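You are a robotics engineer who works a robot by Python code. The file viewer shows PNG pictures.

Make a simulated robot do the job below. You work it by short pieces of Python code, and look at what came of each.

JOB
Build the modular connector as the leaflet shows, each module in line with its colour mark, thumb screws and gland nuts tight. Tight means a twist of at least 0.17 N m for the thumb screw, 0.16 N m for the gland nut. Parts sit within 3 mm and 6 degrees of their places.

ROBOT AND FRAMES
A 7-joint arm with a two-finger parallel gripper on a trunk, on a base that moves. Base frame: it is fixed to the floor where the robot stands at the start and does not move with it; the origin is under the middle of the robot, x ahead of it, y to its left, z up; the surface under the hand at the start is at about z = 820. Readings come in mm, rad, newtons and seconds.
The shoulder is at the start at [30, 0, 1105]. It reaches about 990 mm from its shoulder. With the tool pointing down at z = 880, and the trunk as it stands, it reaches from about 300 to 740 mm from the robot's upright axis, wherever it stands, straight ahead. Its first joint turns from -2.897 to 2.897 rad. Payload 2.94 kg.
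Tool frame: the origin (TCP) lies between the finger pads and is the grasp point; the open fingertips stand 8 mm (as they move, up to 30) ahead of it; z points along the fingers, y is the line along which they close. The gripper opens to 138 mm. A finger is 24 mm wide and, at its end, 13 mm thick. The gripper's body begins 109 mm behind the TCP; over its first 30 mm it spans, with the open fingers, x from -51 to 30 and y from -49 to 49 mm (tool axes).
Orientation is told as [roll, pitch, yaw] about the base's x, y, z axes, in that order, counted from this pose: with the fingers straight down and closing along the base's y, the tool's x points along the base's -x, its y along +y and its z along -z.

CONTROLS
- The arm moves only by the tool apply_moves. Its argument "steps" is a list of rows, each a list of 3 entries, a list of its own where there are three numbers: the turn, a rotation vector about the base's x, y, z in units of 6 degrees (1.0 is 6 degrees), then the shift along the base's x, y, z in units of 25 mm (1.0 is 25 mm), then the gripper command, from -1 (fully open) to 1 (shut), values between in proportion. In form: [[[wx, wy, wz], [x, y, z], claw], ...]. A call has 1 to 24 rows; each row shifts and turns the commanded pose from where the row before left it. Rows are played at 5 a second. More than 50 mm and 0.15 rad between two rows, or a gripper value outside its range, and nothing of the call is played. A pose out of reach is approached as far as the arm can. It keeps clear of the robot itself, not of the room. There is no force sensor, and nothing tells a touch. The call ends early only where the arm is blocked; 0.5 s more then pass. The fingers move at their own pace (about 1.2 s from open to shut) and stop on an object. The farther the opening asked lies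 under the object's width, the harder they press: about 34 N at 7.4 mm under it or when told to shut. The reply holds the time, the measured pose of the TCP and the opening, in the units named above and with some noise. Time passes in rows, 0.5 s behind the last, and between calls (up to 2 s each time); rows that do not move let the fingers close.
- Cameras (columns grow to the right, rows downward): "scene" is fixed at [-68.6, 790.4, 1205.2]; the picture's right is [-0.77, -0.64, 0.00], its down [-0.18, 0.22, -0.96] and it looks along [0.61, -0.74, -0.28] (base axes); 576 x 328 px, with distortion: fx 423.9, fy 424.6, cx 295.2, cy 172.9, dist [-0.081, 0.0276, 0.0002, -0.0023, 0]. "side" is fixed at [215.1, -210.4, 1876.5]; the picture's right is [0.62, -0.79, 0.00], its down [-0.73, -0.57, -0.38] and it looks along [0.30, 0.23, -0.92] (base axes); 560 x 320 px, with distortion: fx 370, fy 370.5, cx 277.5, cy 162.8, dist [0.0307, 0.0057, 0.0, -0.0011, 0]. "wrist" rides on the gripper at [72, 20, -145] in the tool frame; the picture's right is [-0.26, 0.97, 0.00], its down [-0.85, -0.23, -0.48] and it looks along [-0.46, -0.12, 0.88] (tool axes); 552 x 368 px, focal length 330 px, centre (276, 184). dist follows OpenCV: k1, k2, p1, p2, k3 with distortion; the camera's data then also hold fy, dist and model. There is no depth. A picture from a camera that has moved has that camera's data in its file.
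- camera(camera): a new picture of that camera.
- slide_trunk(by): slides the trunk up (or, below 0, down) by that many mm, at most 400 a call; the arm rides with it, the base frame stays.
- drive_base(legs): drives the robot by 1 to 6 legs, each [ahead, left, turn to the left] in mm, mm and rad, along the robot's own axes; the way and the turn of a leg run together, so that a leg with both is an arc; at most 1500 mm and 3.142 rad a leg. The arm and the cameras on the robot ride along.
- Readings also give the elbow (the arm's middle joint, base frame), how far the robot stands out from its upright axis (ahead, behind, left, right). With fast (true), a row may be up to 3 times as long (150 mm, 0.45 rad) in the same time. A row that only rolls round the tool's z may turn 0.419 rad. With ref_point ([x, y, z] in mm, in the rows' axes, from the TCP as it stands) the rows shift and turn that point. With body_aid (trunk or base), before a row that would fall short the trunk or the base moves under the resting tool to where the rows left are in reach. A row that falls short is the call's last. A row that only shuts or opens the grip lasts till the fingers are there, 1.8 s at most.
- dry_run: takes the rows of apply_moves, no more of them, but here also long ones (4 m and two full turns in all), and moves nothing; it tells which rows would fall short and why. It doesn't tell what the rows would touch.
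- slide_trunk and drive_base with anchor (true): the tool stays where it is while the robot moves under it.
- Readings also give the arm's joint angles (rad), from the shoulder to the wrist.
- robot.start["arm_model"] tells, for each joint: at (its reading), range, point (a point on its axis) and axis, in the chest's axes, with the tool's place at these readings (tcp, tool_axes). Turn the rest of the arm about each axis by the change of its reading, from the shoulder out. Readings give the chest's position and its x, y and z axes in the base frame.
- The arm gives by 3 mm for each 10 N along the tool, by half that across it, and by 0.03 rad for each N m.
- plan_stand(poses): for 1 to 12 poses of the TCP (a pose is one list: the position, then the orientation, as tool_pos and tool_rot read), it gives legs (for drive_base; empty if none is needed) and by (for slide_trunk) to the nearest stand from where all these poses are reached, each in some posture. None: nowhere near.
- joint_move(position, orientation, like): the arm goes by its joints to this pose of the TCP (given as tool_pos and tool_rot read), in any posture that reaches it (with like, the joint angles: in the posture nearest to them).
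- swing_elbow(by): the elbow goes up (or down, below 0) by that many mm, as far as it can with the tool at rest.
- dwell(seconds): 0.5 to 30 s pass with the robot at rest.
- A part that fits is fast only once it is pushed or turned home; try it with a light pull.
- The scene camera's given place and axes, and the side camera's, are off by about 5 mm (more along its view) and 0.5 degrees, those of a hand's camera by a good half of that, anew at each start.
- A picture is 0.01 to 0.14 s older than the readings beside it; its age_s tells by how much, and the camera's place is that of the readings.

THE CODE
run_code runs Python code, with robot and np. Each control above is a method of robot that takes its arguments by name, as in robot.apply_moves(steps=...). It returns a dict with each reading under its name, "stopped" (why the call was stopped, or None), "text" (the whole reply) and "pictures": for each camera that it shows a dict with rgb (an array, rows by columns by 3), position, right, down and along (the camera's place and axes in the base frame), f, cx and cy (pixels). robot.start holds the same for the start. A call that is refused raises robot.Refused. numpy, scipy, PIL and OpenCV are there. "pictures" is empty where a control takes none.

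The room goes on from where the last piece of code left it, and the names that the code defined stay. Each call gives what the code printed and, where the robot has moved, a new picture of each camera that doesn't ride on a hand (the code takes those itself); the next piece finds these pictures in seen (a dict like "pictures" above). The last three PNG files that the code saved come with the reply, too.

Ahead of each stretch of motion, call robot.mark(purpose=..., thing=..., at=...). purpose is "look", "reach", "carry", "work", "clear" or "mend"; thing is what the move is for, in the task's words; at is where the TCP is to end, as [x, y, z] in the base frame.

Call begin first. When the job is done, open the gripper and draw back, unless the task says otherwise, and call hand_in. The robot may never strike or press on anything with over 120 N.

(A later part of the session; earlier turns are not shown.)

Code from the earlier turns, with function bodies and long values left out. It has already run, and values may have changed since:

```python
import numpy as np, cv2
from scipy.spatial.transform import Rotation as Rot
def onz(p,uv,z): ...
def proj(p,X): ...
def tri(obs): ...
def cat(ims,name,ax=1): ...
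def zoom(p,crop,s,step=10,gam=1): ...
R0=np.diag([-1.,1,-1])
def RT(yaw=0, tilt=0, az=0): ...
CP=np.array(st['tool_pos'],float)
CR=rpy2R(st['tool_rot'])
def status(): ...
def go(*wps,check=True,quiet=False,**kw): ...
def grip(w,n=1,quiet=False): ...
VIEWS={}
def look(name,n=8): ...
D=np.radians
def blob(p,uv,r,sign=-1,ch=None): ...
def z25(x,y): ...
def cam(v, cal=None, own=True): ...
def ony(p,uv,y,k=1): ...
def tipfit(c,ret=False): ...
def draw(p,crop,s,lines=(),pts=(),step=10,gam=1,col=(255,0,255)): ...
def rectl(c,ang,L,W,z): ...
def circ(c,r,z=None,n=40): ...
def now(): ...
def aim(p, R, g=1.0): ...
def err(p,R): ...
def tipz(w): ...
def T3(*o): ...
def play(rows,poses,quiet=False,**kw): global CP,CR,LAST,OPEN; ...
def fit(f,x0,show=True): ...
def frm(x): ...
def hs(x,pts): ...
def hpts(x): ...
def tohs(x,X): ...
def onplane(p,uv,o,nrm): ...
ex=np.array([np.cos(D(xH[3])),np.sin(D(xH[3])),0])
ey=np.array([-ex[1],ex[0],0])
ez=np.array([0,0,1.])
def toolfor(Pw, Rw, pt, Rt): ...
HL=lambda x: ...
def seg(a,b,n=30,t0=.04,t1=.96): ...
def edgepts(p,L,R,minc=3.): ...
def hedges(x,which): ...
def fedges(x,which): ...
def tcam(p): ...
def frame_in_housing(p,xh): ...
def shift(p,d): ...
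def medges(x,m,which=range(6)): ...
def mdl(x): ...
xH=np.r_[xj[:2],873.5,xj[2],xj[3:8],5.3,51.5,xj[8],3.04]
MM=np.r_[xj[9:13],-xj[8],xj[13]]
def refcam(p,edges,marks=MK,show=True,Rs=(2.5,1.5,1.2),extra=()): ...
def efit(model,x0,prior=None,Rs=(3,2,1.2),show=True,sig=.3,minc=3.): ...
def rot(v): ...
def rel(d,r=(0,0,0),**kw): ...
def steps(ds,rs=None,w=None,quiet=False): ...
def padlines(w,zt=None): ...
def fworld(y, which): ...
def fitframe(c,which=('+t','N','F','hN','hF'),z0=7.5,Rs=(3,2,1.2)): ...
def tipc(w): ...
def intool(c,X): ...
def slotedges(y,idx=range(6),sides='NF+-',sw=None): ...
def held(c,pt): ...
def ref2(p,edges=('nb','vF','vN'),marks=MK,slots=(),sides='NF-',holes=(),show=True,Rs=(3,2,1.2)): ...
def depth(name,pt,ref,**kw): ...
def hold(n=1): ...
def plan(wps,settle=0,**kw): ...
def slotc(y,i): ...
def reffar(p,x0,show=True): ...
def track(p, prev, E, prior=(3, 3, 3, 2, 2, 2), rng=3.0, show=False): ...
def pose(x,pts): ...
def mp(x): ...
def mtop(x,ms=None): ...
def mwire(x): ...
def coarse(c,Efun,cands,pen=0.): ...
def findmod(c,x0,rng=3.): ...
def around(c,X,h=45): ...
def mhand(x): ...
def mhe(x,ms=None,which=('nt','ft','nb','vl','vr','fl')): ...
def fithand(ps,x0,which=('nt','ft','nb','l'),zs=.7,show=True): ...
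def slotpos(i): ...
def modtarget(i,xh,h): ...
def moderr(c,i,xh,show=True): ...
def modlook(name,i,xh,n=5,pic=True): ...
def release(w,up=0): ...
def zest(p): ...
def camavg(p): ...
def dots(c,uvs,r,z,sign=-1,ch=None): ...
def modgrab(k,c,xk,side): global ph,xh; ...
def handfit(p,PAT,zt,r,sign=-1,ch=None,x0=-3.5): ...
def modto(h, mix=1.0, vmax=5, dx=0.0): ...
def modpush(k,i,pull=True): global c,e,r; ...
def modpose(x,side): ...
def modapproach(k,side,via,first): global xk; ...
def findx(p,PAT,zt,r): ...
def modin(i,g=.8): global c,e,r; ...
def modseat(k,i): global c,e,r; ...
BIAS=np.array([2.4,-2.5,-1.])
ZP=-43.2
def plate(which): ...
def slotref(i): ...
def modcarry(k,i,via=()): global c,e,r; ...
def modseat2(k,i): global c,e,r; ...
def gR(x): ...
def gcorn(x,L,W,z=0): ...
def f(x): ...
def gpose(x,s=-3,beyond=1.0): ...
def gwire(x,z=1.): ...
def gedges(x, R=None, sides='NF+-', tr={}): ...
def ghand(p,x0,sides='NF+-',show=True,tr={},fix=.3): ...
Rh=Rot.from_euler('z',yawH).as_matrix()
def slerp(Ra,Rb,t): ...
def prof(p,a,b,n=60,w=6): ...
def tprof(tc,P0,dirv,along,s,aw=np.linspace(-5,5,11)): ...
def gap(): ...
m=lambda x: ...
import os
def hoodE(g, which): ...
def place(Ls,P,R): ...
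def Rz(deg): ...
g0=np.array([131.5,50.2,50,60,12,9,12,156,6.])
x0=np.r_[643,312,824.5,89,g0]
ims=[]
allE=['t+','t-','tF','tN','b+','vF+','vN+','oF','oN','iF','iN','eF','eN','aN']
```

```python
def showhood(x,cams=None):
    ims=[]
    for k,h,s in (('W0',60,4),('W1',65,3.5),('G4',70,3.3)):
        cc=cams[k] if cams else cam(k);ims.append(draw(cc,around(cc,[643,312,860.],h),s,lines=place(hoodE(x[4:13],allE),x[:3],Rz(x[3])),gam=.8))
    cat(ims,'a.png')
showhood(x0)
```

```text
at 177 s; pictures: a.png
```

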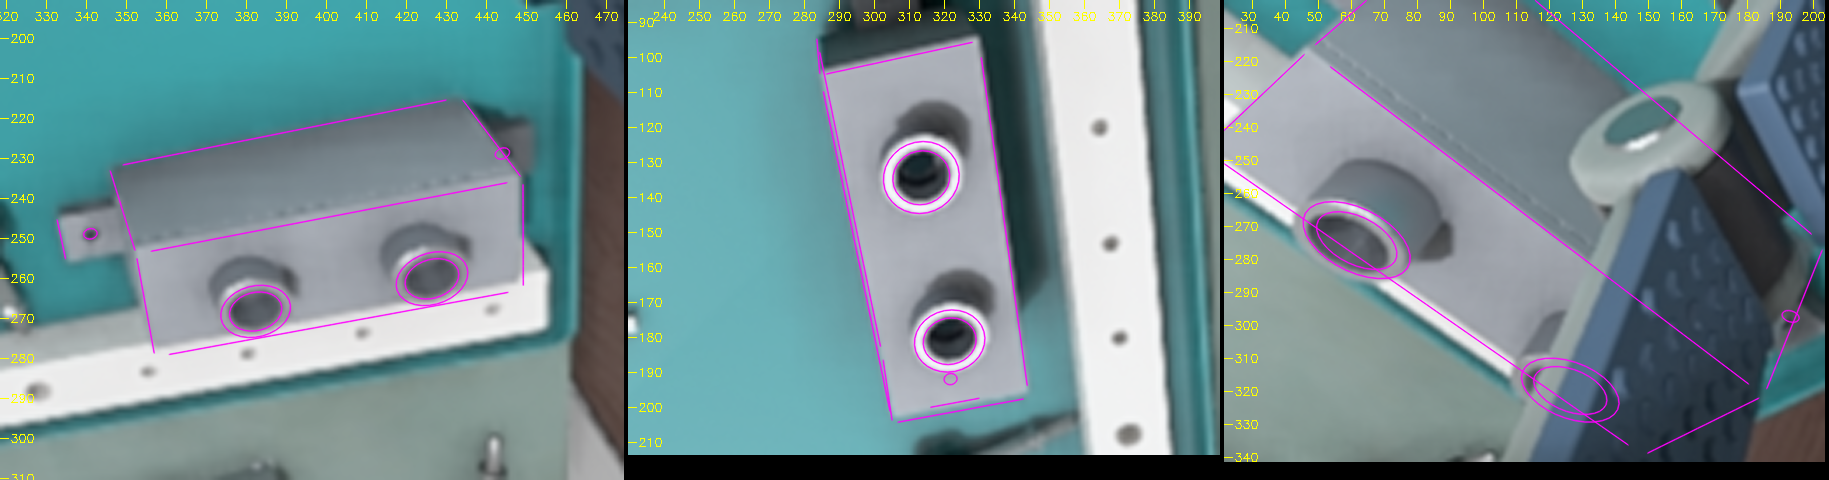

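```python
V={'W0':['t+','t-','tF','tN','b+','vF+','vN+','oF','oN','iF','iN','eN','aN','aN-'],'W1':['t+','t-','tF','tN','oF','oN','iF','iN','eF'],'G4':['tN','oN','iN','eN','vN+','aN']}
cs={k:cam(k) for k in V}
def m(x):
    o=[]
    for i,k in enumerate(V):
        c=shift(cs[k],x[13+6*i:19+6*i]);o+=[(c,L) for L in place(hoodE(x[4:13],V[k]),x[:3],Rz(x[3]))]
        if k=='G4': o+=[(c,L[:18]) for L in place(hoodE(x[4:13],['t+','t-','b+']),x[:3],Rz(x[3]))]
    return o
x1=np.r_[643,312,824.5,89,131.5,50.2,46,60,12,8.7,13,156,6.,np.zeros(18)]
x=efit(m,x1,lambda x:(x-x1)/np.r_[5,5,.5,3,1,.6,5,3,2,2,3,.3,2,[1,1,1,2,2,2]*3],Rs=(2.5,1.5,1.2))
xHood=x[:13].copy()
showhood(x,{k:shift(cs[k],x[13+6*i:19+6*i]) for i,k in enumerate(V)})
```

```text
x [643.48 311.65 824.18  89.14 132.21  50.32  47.4   59.98  12.97   8.7   13.9  156.06   7.48  -0.12  -0.03   0.7   -1.47  -1.2   -0.52  -0.56  -0.23   0.04
  -1.92  -1.9    0.38   0.66   0.28   0.56  -0.74  -0.89   0.11] n 717 rms 0.38 bad edges [(3, 0.63), (24, -0.63)]
at 177 s; pictures: a.png
```

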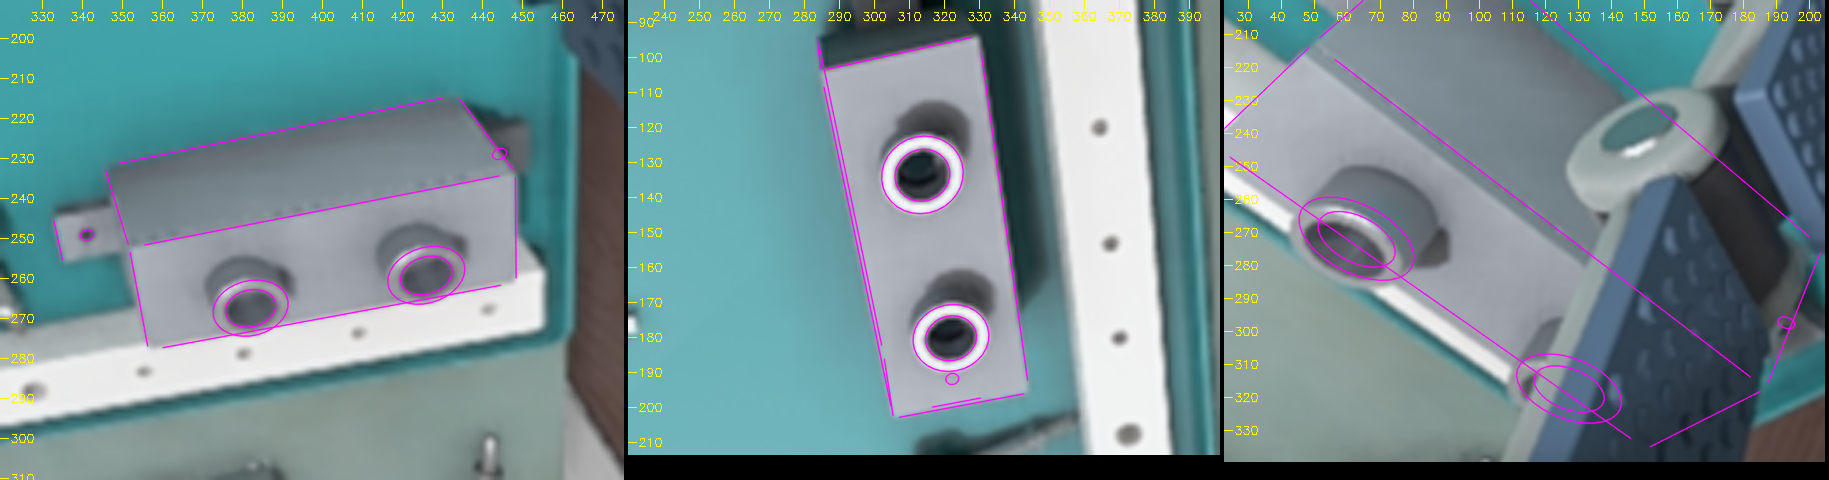

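```python
Rk=RT(D(89.14))
Pk=np.array([643.5,311.7,877.])
robot.mark(purpose='reach',thing='hood',at=[float(v) for v in Pk-BIAS])
go((np.array([585,20,975.]),slerp(CR,Rk,.5),70),(Pk-BIAS+[-3,-25,75],Rk,70),(Pk-BIAS+[0,0,45],Rk,70),settle=1)
p=look('H0');c=cam(p)
cat([draw(c,(0,0,552,368),2.2,lines=place(hoodE(xHood[4:13],allE),xHood[:3],Rz(xHood[3])),gam=.8)],'a.png')
```

```text
t 180.4 cmd [641.1 314.2 923. ] read [643.6, 311.4, 922.7] cam-cmd [ 3.31 -1.43 -0.59] rot err mrad [0.8 2.5 3. ] w 69.9 q [0.108, 1.091, 0.878, 1.005, -0.775, 1.34, -0.934]
at 180 s; pictures: scene, side, a.png
```

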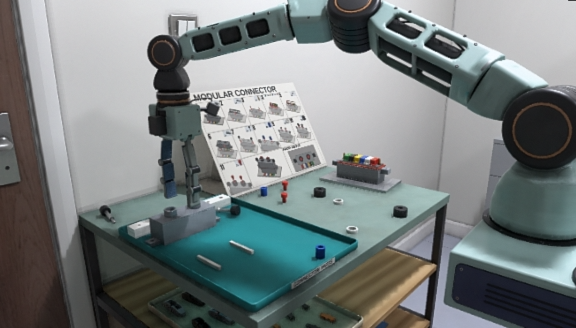

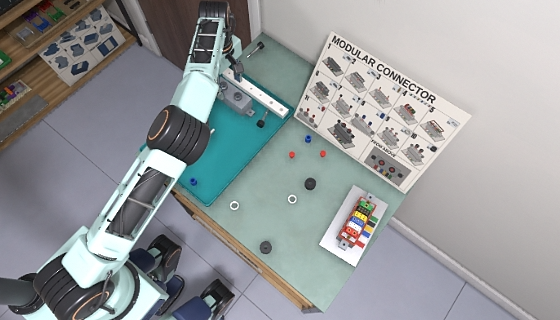

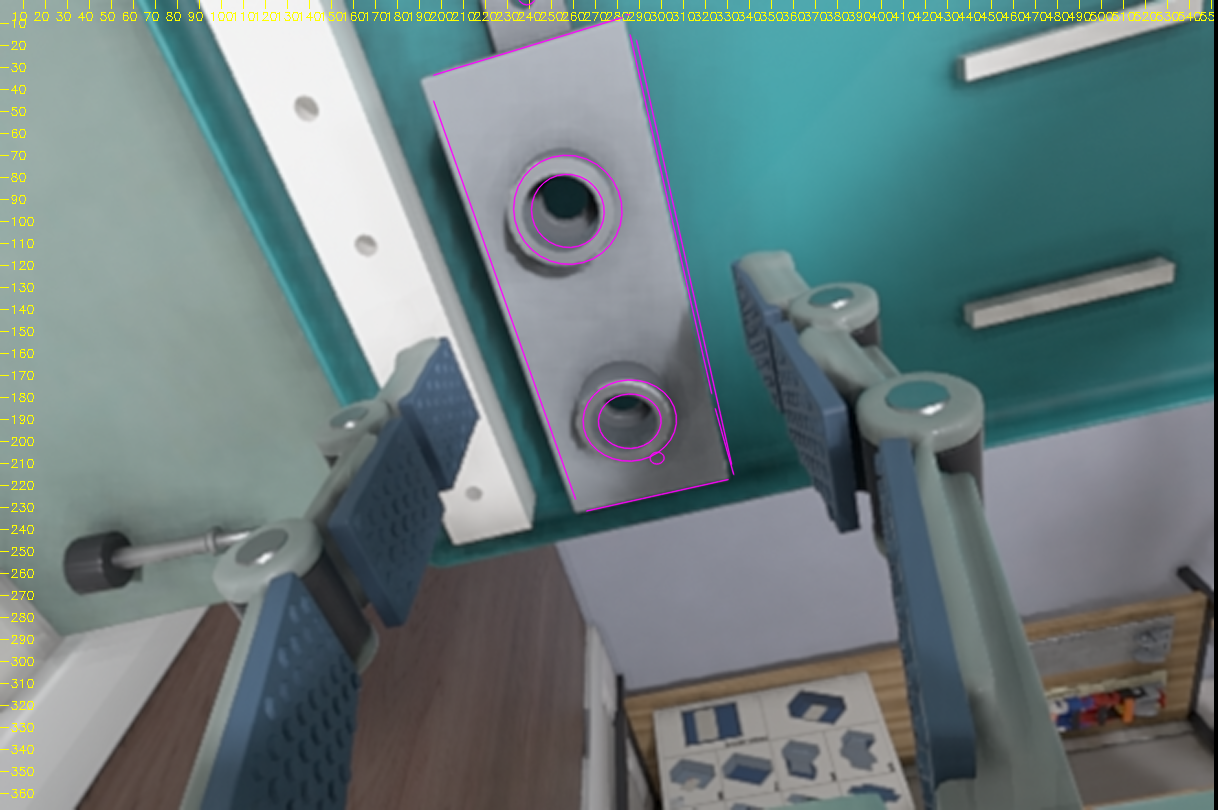

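```python
V={'W0':['t+','t-','tF','tN','b+','vF+','vN+','oF','oN','iF','iN','eN','aN','aN-'],'W1':['t+','t-','tF','tN','oF','oN','iF','iN','eF'],'G4':['tN','oN','iN','eN','vN+','aN'],'H0':['t+','t-','tF','tN','oN','oF','iN','iF']}
cs={k:cam(k) for k in V}
sh0=np.zeros((4,6));sh0[2,:3]=[-1,0.5,0];sh0[3,:3]=[-1,0.5,0]
x1=np.r_[643.5,311.7,824.5,89.14,132,50.2,48,60,13,8.8,14,156,7.,sh0.ravel()]
pr=np.r_[643.5,311.7,824.5,89.14,131.8,50.2,48,60,13,8.8,14,156,7.,np.zeros(24)]
x=efit(m,x1,lambda x:(x-pr)/np.r_[5,5,.5,3,1,.6,5,3,2,2,3,.3,2,[1,1,1,2,2,2]*4],Rs=(3,2.5,1.5,1.2))
xHood=x[:13].copy()
cc={k:shift(cs[k],x[13+6*i:19+6*i]) for i,k in enumerate(V)}
showhood(x,cc)
cat([draw(cc['H0'],(170,0,360,250),3.5,lines=place(hoodE(xHood[4:13],V['H0']),xHood[:3],Rz(xHood[3])),gam=.8),zoom(p,(170,0,360,250),3.5)],'b.png')
print(intool(cc['H0'],xHood[:3]))
```

```text
x [644.89 311.65 824.12  89.16 132.29  50.32  47.43  59.99  12.94   9.09  14.23 156.1    7.84   0.93  -0.24   0.71  -1.7   -2.12   0.12   0.71  -0.4    0.71
  -0.75  -2.38   0.93  -1.4    0.61  -0.32  -1.65  -0.89  -1.64  -0.29   0.03   0.42  -0.55  -0.32   0.63] n 996 rms 0.36 bad edges [(3, 0.64), (6, 0.37), (21, 0.37), (26, -0.67), (37, -0.39), (38, -0.48)]
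[ 1.16260742 -0.99137937 98.70281847]
at 180 s; pictures: a.png, b.png
```

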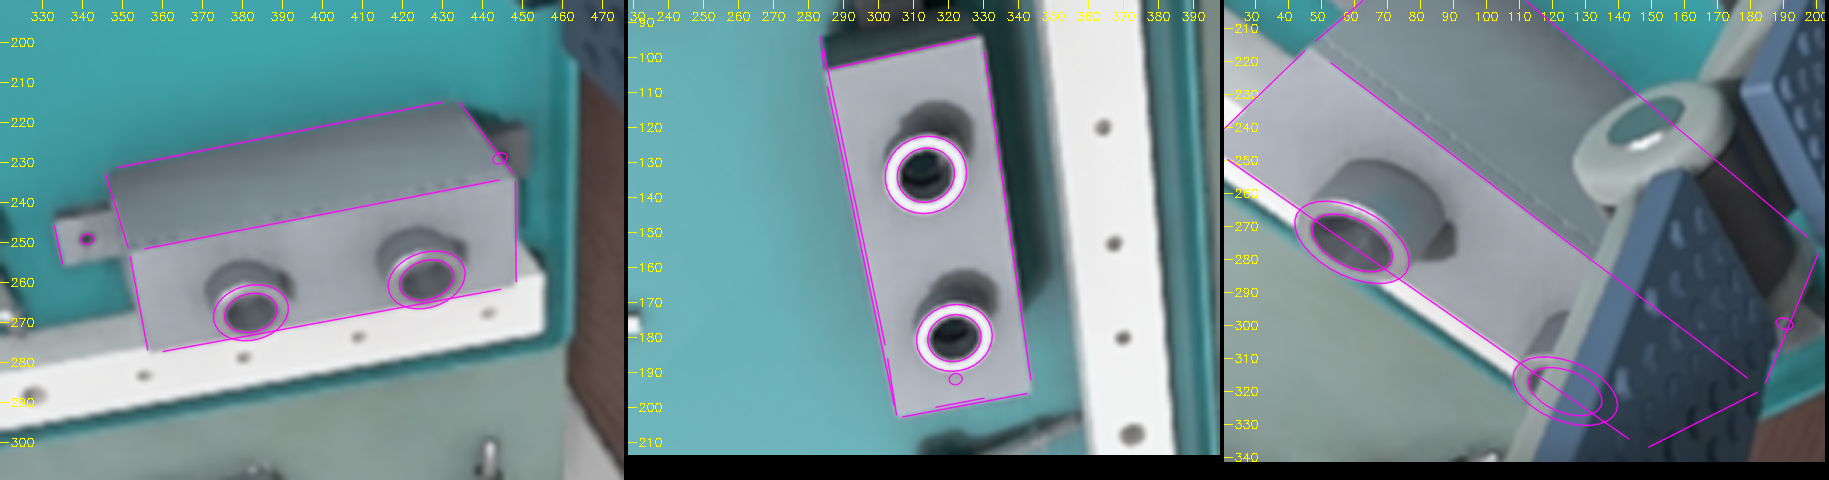

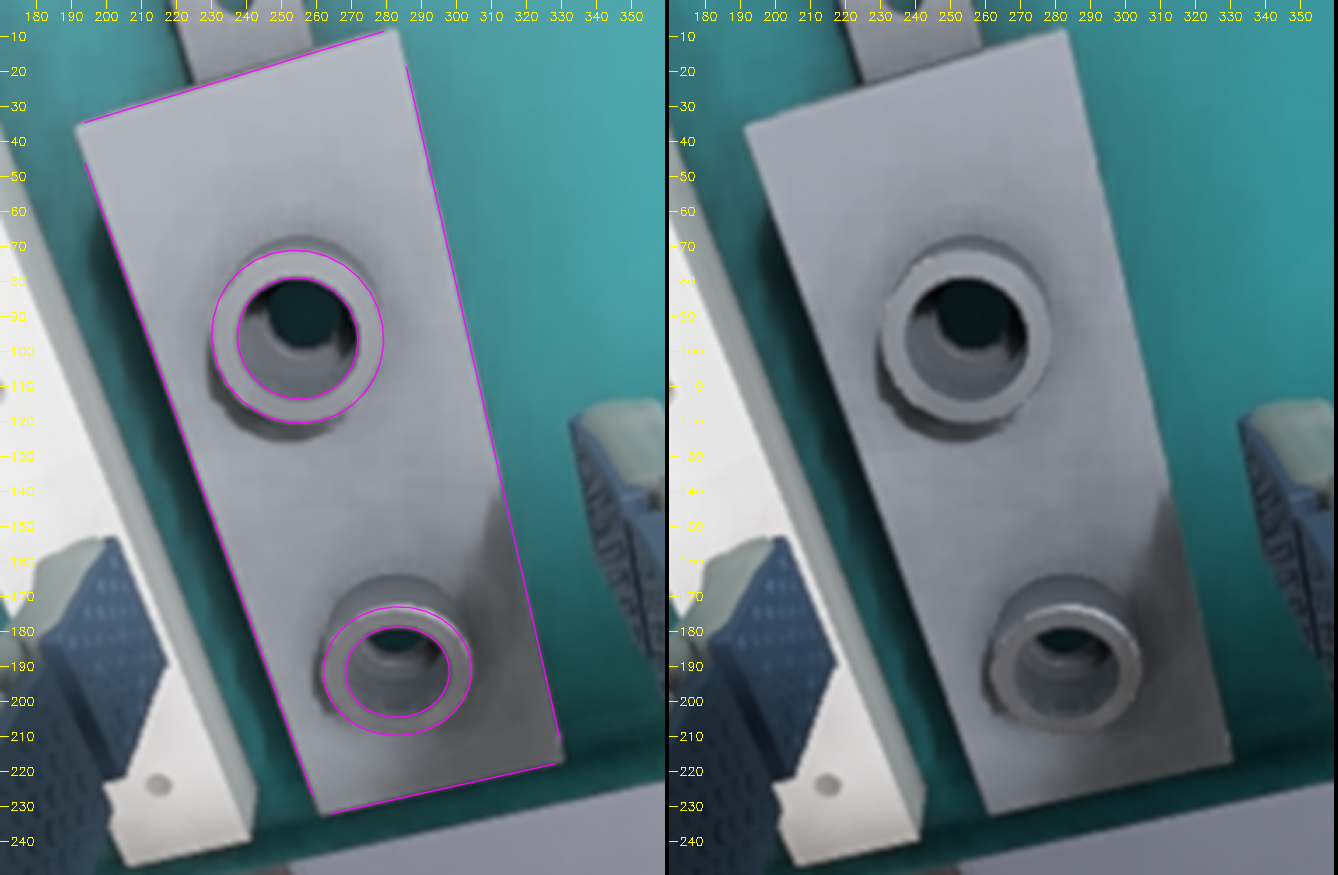

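```python
d=CR@np.array([1.16+12,-1.0,47.0])
robot.mark(purpose='reach',thing='hood',at=[float(v) for v in CP+d])
go((CP+d*[1,1,.45],CR,70),(CP+d,CR,64),vmax=25)
grip(38)
p=look('H1')
gH=xHood[4:13].copy()
def hhand(p,x0,which=('t+','t-','tF','tN','oN','iN','oF','iF','eN','aN+','aN-'),show=True,sig=(5,5,3,1,1,2)):
    tc=tcam(p)
    mm=lambda x:[(tc,L) for L in place(hoodE(gH,which),x[:3],rot(x[3:6])@R0)]
    x=efit(mm,x0,lambda x:(x-x0)/np.array(sig),Rs=(3,2,1.5,1.2),show=show);return x,[L for _,L in mm(x)]
xh,L=hhand(p,np.array([-12,0,51.5,0,0,0]))
cat([draw(tcam(p),(0,0,552,368),2.2,lines=L,gam=.8)],'a.png')
```

```text
t 181.7 cmd [641.9 301.  876. ] read [644.7, 299.5, 873.3] cam-cmd [ 2.8  -1.02 -1.55] rot err mrad [1.3 2.2 6.3] w 64.0 q [0.131, 1.138, 0.841, 1.058, -0.794, 1.244, -0.932]
t 182.4 cmd [641.9 301.  876. ] read [644.8, 299.6, 873.2] cam-cmd [ 2.8  -0.82 -1.65] rot err mrad [1.3 2.3 6.2] w 49.9 q [0.131, 1.138, 0.841, 1.058, -0.794, 1.244, -0.932]
x [-12.    -0.02  49.87   0.09  -0.19   0.17] n 264 rms 0.49 bad edges [(5, -0.83), (7, -0.51), (8, -1.15), (9, 0.35)]
at 182 s; pictures: scene, side, a.png
```

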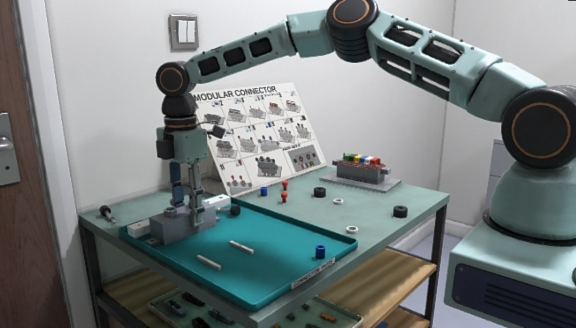

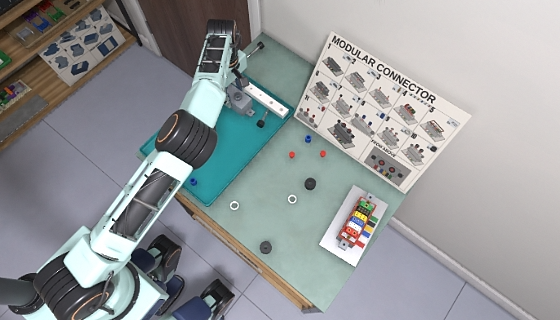

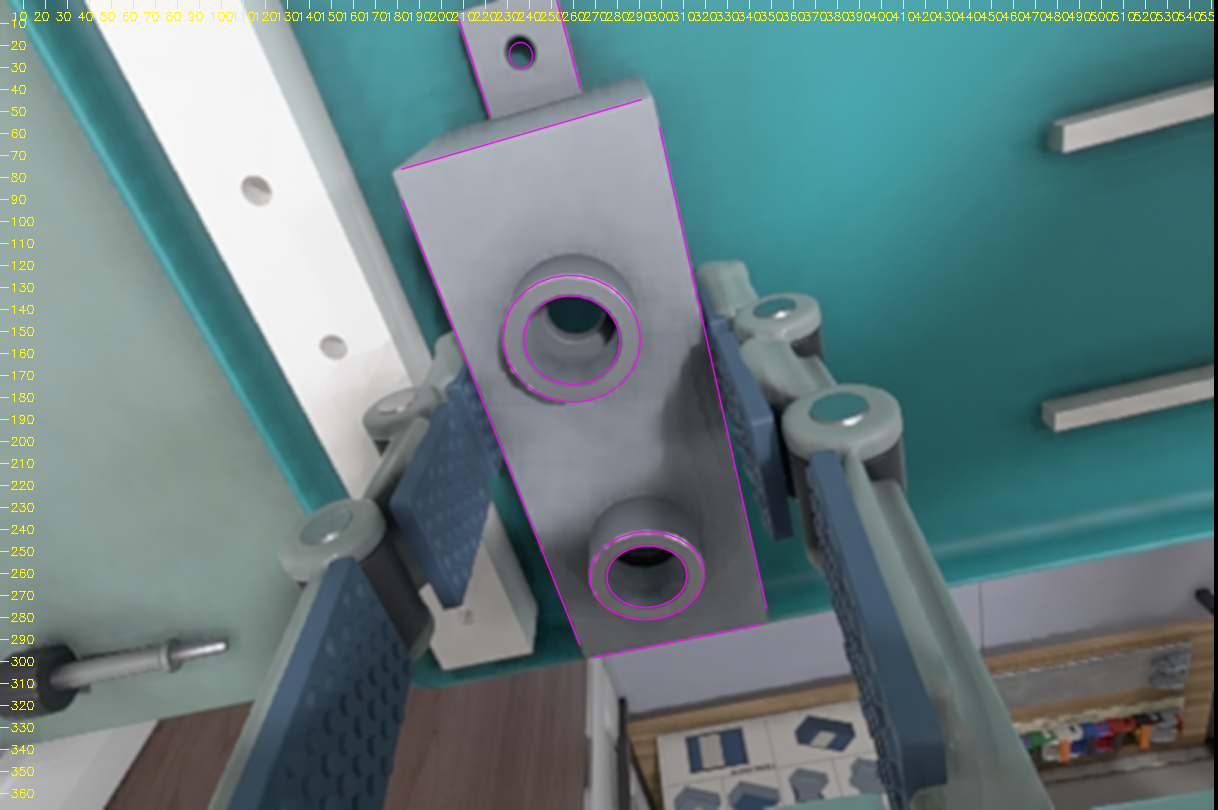

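```python
Ph,Rhd=toolfor([544.28,-233.87,875.5],np.c_[ex,ey,ez],xh[:3],rot(xh[3:6])@R0)
robot.mark(purpose='carry',thing='hood',at=[float(v) for v in Ph-BIAS])
tgt=Ph-BIAS+[0,0,32]
go((CP+[0,0,60],CR,38),(np.array([585,30,975.]),slerp(CR,Rhd,.55),38),(tgt+[3,35,14],Rhd,38),(tgt,Rhd,38),settle=1)
p=look('H2')
xh2,L=hhand(p,xh)
E=[hs(xH,seg([-104.7,57.2,ZP],[104,57.2,ZP],45)),hs(xH,seg([-104.7,-57.2,ZP],[-40,-57.2,ZP],25))]
cat([draw(cam(p),(0,0,552,368),2.2,lines=E+plate(['N','eN','eN+','eN-'])+hedges(xH,['eN']),gam=.8)],'a.png')
```

```text
t 186.3 cmd [ 530.1 -232.6  958.4] read [530.6, -237.0, 956.2] cam-cmd [-0.22 -2.87 -3.05] rot err mrad [-7.5  0.9  2.5] w 49.9 q [0.932, 0.925, 0.614, 1.073, -0.508, 1.283, -0.475]
x [-12.38   0.16  50.31  -0.19  -0.4   -0.  ] n 267 rms 0.5 bad edges [(0, -0.37), (2, 0.64), (4, 0.49), (5, -0.83), (7, -0.42), (8, -0.49)]
at 186 s; pictures: scene, side, a.png
```

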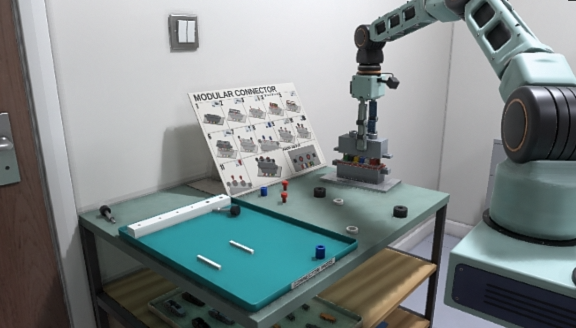

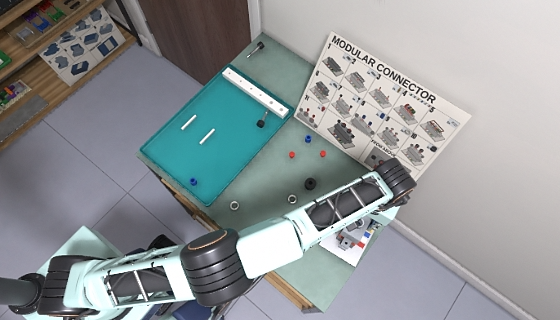

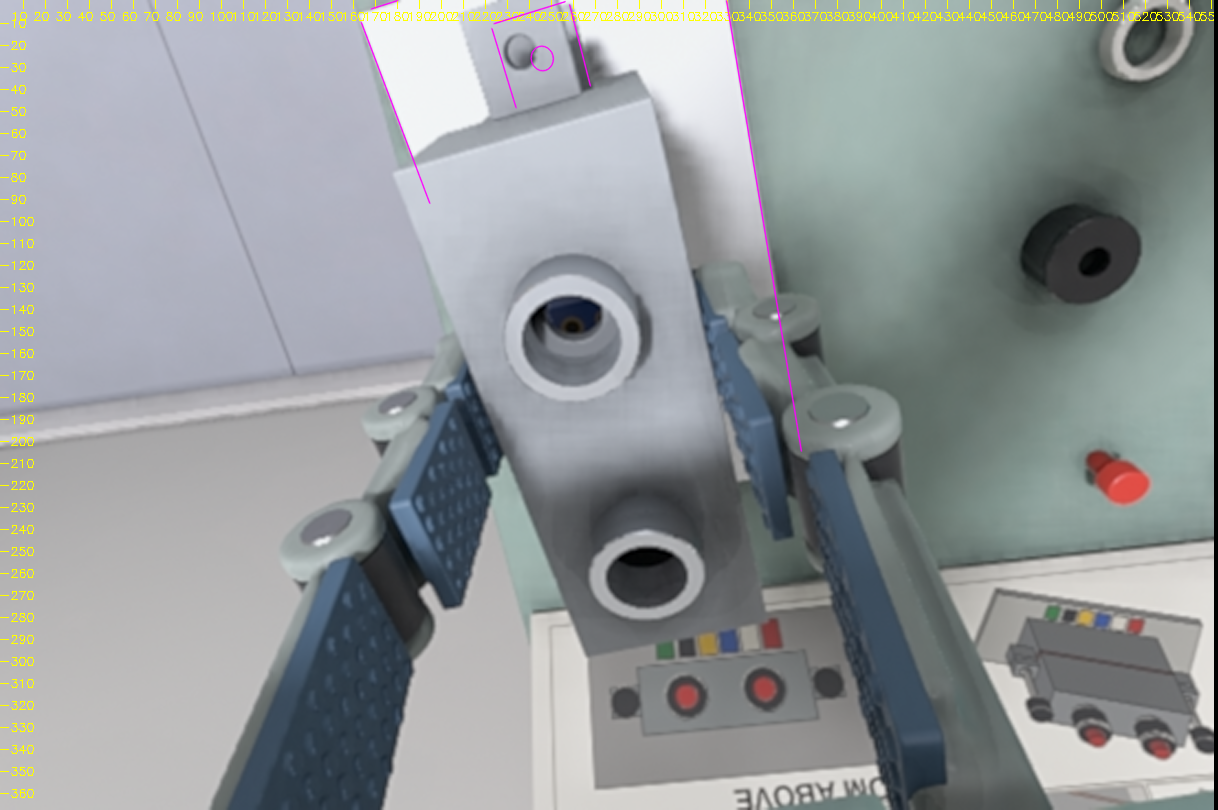

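```python
cat([zoom(VIEWS[k],(0,0,552,368),1.7,step=0) for k in ('G5','G9')],'a.png')
cat([zoom(p,(150,0,350,90),8,gam=1.3)],'b.png')
```

```text
at 186 s; pictures: a.png, b.png
```

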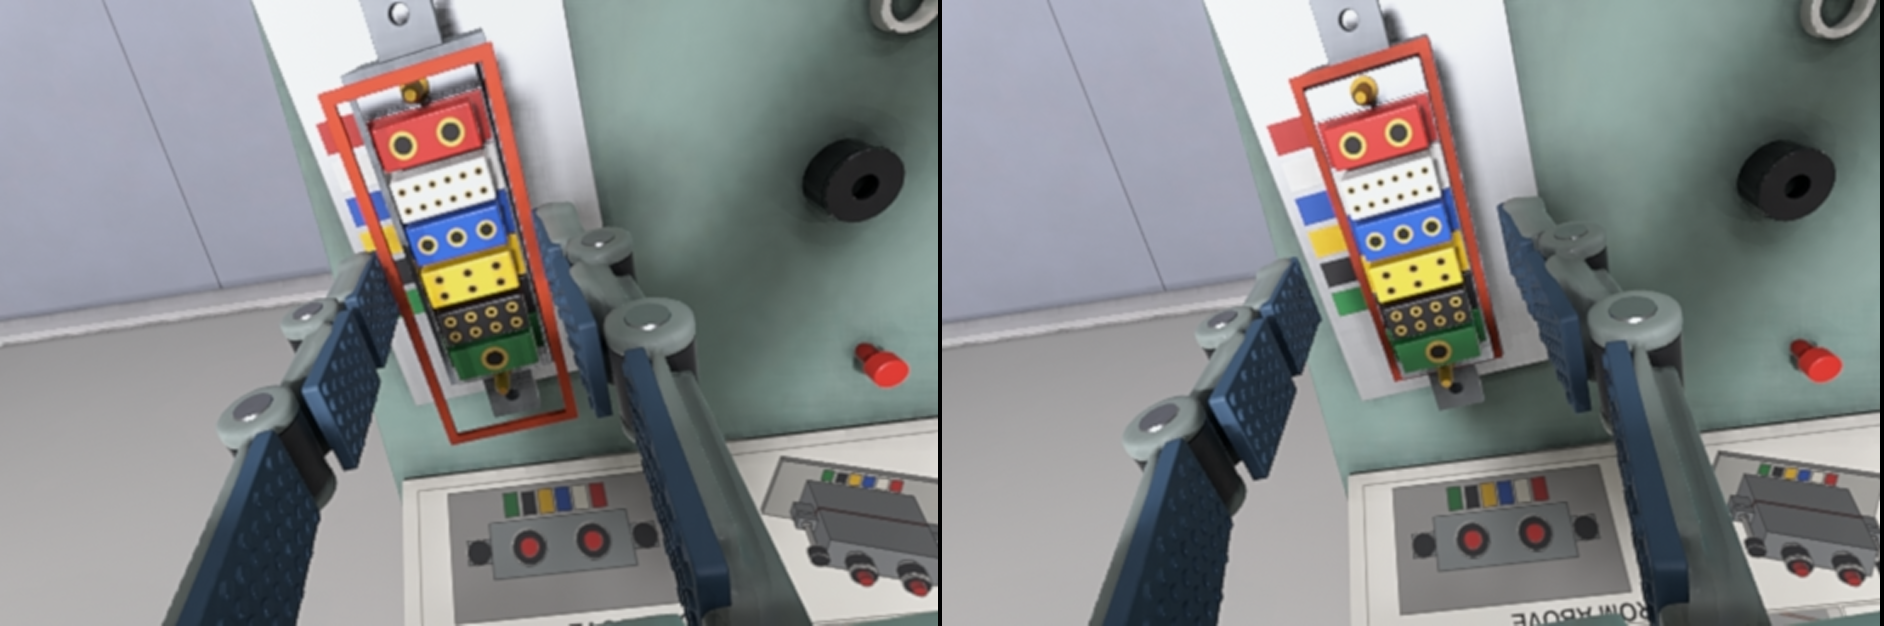

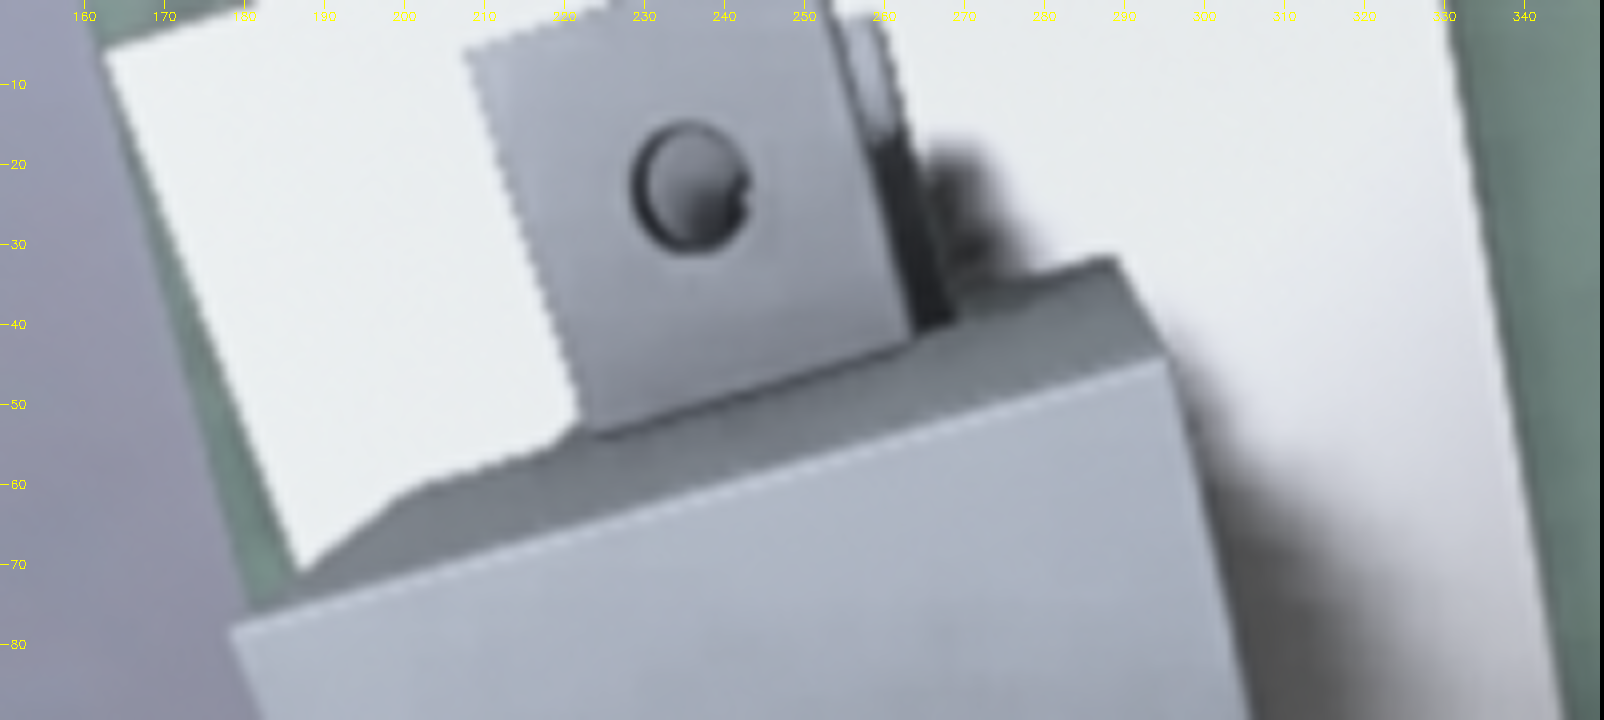

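```python
RED=[1,-.5,-.5]
Eg=plate(['eF','eF+','eF-','eN+','eN-'])+hedges(xH,['eF','eN'])+[hs(xH,seg([-104.7,57.2,ZP],[-20,57.2,ZP],25)),hs(xH,seg([-104.7,-57.2,ZP],[-45,-57.2,ZP],25))]
cg={k:track(VIEWS[k],None,Eg+(medges(xH,MM,[2,3,5]) if k=='G9' else []),rng=3.5,show=True) for k in ('G5','G6','G8','G9')}
uv9={'d1':(312.5,317),'d2':(349,313.5),'d3':(505,333.5),'d4':(535,339),'plug':(516.5,214)}
X0={}
# first guess of depth from G5/G9
uv5={'d1':(311.5,322),'d2':(349.5,318),'d3':(509,339),'d4':(540,345.5),'plug':(521,217)}
LM={}
for n in uv9:
    r=7 if n!='plug' else 16
    if n in('d1','d2'): r=9
    a=blob(VIEWS['G9'],uv9[n],r,1,RED);b=blob(VIEWS['G5'],uv5[n],r,1,RED)
    X,e=tri([(cg['G9'],a),(cg['G5'],b)])
    if n=='plug': X=onz(cg['G9'],a,847.)
    print(n,a.round(1),b.round(1),X.round(1),[proj(cg[k],X)[0].round(1) for k in ('G6','G8')])
    X0[n]=X
cat([zoom(VIEWS[k],(250,180,552,368),3,step=10) for k in ('G6','G8')],'a.png')
```

```text
shift [-0.53  0.47  0.31  0.24 -1.25 -0.73] rms 0.39
shift [-1.12 -0.39  0.45 -1.45 -1.63  0.1 ] rms 0.47
shift [-0.64 -0.3   0.82 -0.1  -2.77 -1.46] rms 0.44
shift [-0.72  1.24 -0.83 -0.4  -2.61 -1.14] rms 0.39
d1 [311.7 317. ] [311.  321.4] [ 748.8 -231.9  853.6] [array([314.3, 347.2]), array([316. , 352.6])]
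d2 [348.4 313. ] [348.4 317.4] [ 748.2 -194.7  854.7] [array([354.5, 343.1]), array([357. , 348.5])]
d3 [504.8 334.9] [508.6 340.3] [761.1 -60.7 887.7] [array([527.9, 370.2]), array([535.1, 376.7])]
d4 [535.4 340.3] [540.1 346.2] [756.4 -42.6 898.8] [array([563. , 377.9]), array([571.5, 384.9])]
plug [515.6 213.7] [520.5 216.5] [658.6 -43.1 847. ] [array([541.1, 238. ]), array([548.6, 241.3])]
at 186 s; pictures: a.png
```

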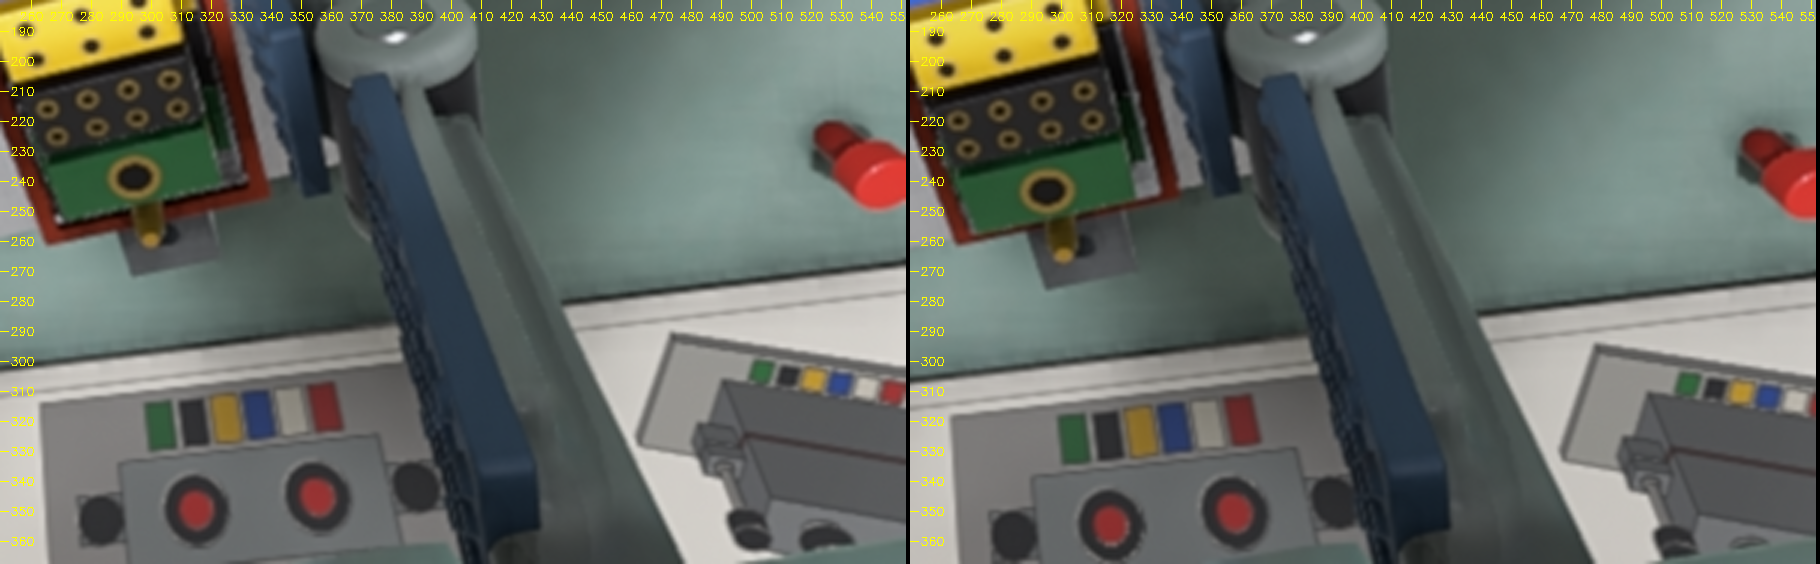

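```python
GRN=[-.5,1,-.5];BLU=[-.5,-.5,1];YEL=[.5,.5,-1]
spec={'d1':((315,349.5),10,RED),'d2':((355.5,345.5),10,RED),'g1':((303,321.5),11,GRN),'g2':((503.5,303.5),7,GRN),'y2':((521,306),7,YEL)}
LM={}
obs={}
for n,(uv,r,ch) in spec.items():
    a=blob(VIEWS['G6'],uv,r,1,ch)
    X=onz(cg['G6'],a,{'d1':868,'d2':868,'g1':850,'g2':850,'y2':850}[n])
    o=[(cg['G6'],a)]
    for k in ('G8','G5','G9'):
        b=blob(VIEWS[k],proj(cg[k],X)[0],r*(1 if k=='G8' else .9),1,ch);o.append((cg[k],b))
        if k!='G8': X,e=tri(o)
    print(n,X.round(1),e);LM[n]=(X,r*.92,ch);obs[n]=o
def locate(p,E,lms=('d1','d2','g1','g2','y2'),show=True,d0=np.zeros(6),prior=(2,2,2,3,3,3),rng=2.5):
    c=cam(p);ob={}
    for n in lms:
        X,r,ch=LM[n];uv=proj(shift(c,d0),X)[0]
        if 6<uv[0]<546 and 6<uv[1]<362: ob[n]=blob(p,uv,r,1,ch)
    pri=lambda d:np.r_[d/np.array(prior),np.concatenate([(proj(shift(c,d),LM[n][0])[0]-ob[n])/.15 for n in ob])]
    d=efit(lambda d:[(shift(c,d),L) for L in E],d0,pri,Rs=(rng,1.5,1.2),sig=.5,show=False)
    c=shift(c,d);c['d']=d
    if show: print('shift',d.round(2),'rms',round(efit.rms,2),{n:(proj(c,LM[n][0])[0]-ob[n]).round(1) for n in ob},[round(float(np.median(r)),2) for r in efit.res if len(r)])
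    return c
EH=[hs(xH,seg([-104.7,57.2,ZP],[-10,57.2,ZP],30)),hs(xH,seg([-104.7,-57.2,ZP],[-58,-57.2,ZP],20)),hs(xH,seg([-104.7,-57.2,ZP],[-104.7,-46,ZP],6))]
p=VIEWS['H2'];c=locate(p,EH,lms=('d1','d2','g2','y2'))
def hoodpose(c,xh):
    P=tohs(xH,held(c,xh[:3]));R=Rh.T@c['tR']@rot(xh[3:6])@R0;a=np.degrees(Rot.from_matrix(R).as_rotvec())
    print('hood at',P.round(2),'turn',a.round(2));return P,a
hoodpose(c,xh2);hoodpose(c,xh)
```

```text
d1 [ 733.7 -231.2  865.8] [array([-0.2, -0.3]), array([0.1, 0.3]), array([0. , 0.2]), array([ 0.1, -0.2])]
d2 [ 734.  -196.   866.2] [array([-0.2, -0.3]), array([0.1, 0.3]), array([0. , 0.2]), array([ 0.1, -0.2])]
g1 [ 721.7 -238.4  845.4] [array([-0.2, -0.3]), array([0.1, 0.2]), array([0. , 0.2]), array([ 0.1, -0.2])]
g2 [724.6 -63.5 850. ] [array([-0.5, -0.2]), array([0.1, 0.2]), array([0. , 0.2]), array([ 0.2, -0.3])]
y2 [726.6 -50.9 853.2] [array([-0.5, -0.2]), array([0.1, 0.3]), array([0. , 0.1]), array([ 0.3, -0.2])]
shift [-0.39 -0.24  0.03  0.85 -1.57 -1.09] rms 0.07 {'d1': array([ 0., -0.]), 'd2': array([0. , 0.1]), 'g2': array([-0., -0.]), 'y2': array([0., 0.])} [0.04, -0.02, -0.05]
hood at [-2.67 -0.44 31.54] turn [-0.1  -0.21  0.24]
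hood at [-3.05 -0.62 31.98] turn [-0.38 -0.    0.07]
at 186 s; pictures: none, as the robot has not moved
```

```python
go((CP+2.7*ex+0.4*ey+[0,0,-4],rot((.1,.1,-.15))@CR),(CP+2.7*ex+0.4*ey+[0,0,-21],rot((.1,.1,-.15))@CR),vmax=10,settle=1)
p=look('H3')
xh3,L=hhand(p,xh2)
c=locate(p,EH[:2],lms=('d1','d2','g2','y2'))
hoodpose(c,xh3)
cat([draw(c,(150,0,350,90),8,lines=EH+plate(['eN+','eN'])+hedges(xH,['eN']),gam=1.),zoom(p,(150,0,350,90),8)],'b.png',0)
```

```text
t 187.6 cmd [ 532.8 -232.   937.4] read [534.6, -235.7, 935.5] cam-cmd [ 1.96 -3.13 -0.98] rot err mrad [ 1.3  5.9 -2. ] w 49.9 q [0.916, 0.963, 0.6, 1.058, -0.51, 1.267, -0.466]
x [-12.31   0.23  50.21  -0.26  -0.35  -0.01] n 269 rms 0.52 bad edges [(2, 0.92), (4, 0.48), (5, -0.7), (7, -0.41), (8, -0.36)]
shift [-0.76 -0.32 -0.86 -1.39 -1.31 -2.24] rms 0.07 {'d1': array([-0.1,  0. ]), 'd2': array([0., 0.]), 'g2': array([-0., -0.]), 'y2': array([ 0., -0.])} [-0.01, -0.04]
hood at [ 1.41 -0.14 11.75] turn [ 0.49  0.19 -0.23]
at 188 s; pictures: scene, side, b.png
```

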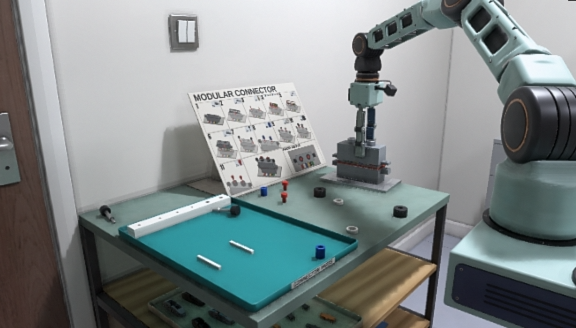

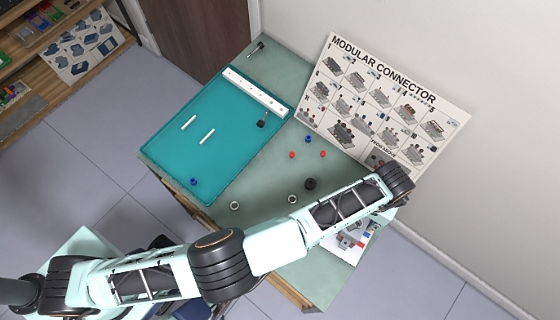

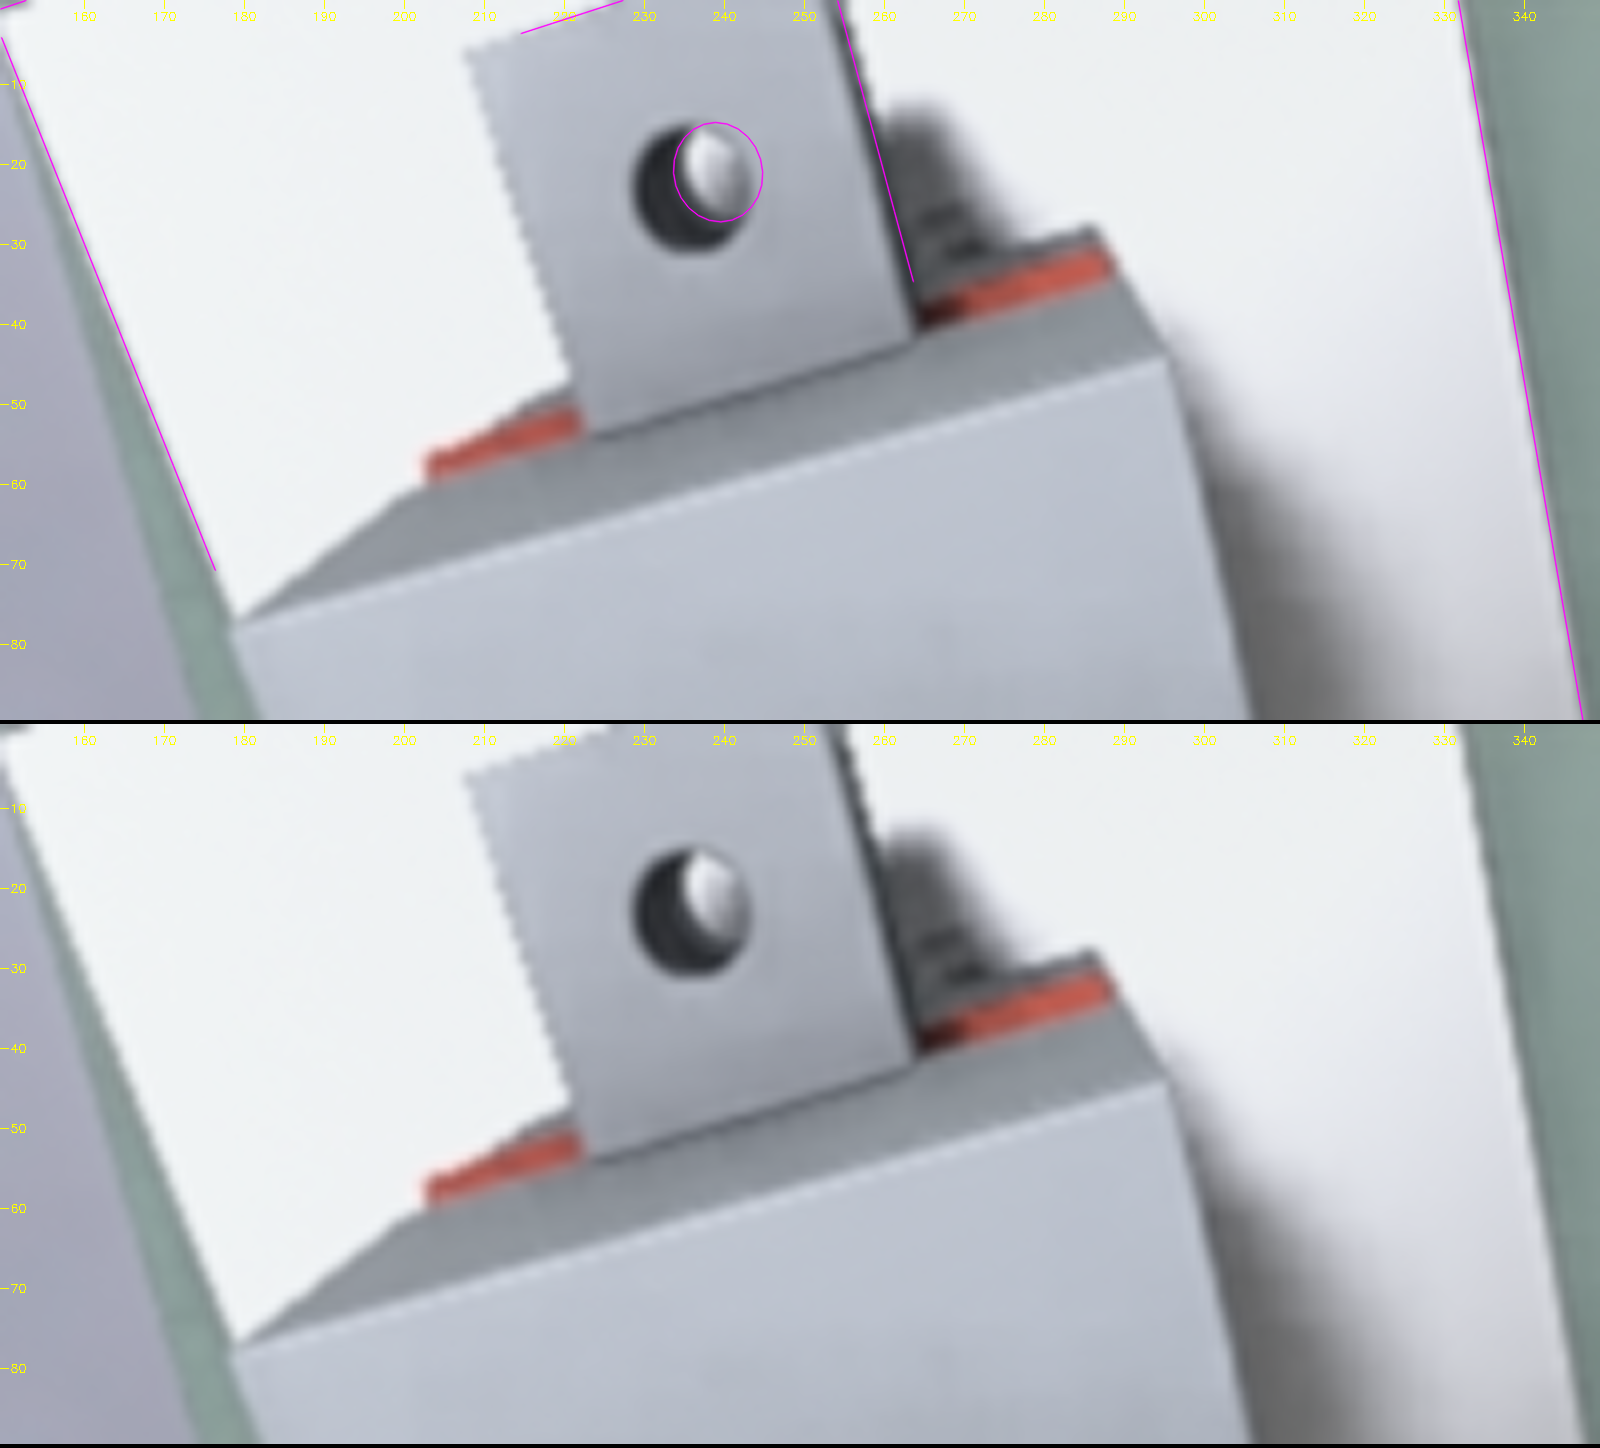

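```python
def adj(d,r=(0,0,0),pt=(0,0,0),n=1,quiet=True):
    R=rot(r)@CR;dd=np.array(d,float)+CR@np.array(pt,float)-R@np.array(pt,float)
    return steps([dd/n]*n,[np.array(r,float)/n]*n,quiet=quiet)
adj(-1.45*ex-0.25*ey+[0,0,-2.],(-.3,-.1,.2),xh3[:3],n=2)
p=look('H4')
c=locate(p,EH[:2],lms=('d1','d2','g2','y2'))
hoodpose(c,xh3);status()
cat([draw(c,(190,0,310,70),8,lines=EH+plate(['eN+','eN'])+hedges(xH,['eN']),gam=1.),zoom(p,(190,0,310,70),8)],'b.png',0)
```

```text
shift [ 0.9   0.29  0.92  0.61 -2.61  0.05] rms 0.07 {'d1': array([-0.,  0.]), 'd2': array([0., 0.]), 'g2': array([ 0., -0.]), 'y2': array([-0., -0.])} [0.03, -0.03]
hood at [ 1.41  0.45 10.27] turn [ 0.03 -0.11  0.28]
t 188.2 cmd [ 531.3 -232.1  935.4] read [535.4, -235.4, 933.7] cam-cmd [ 1.44 -2.72 -2.3 ] rot err mrad [-2.7  2.8  1.2] w 49.9 q [0.92, 0.955, 0.6, 1.08, -0.515, 1.246, -0.466]
at 188 s; pictures: scene, side, b.png
```

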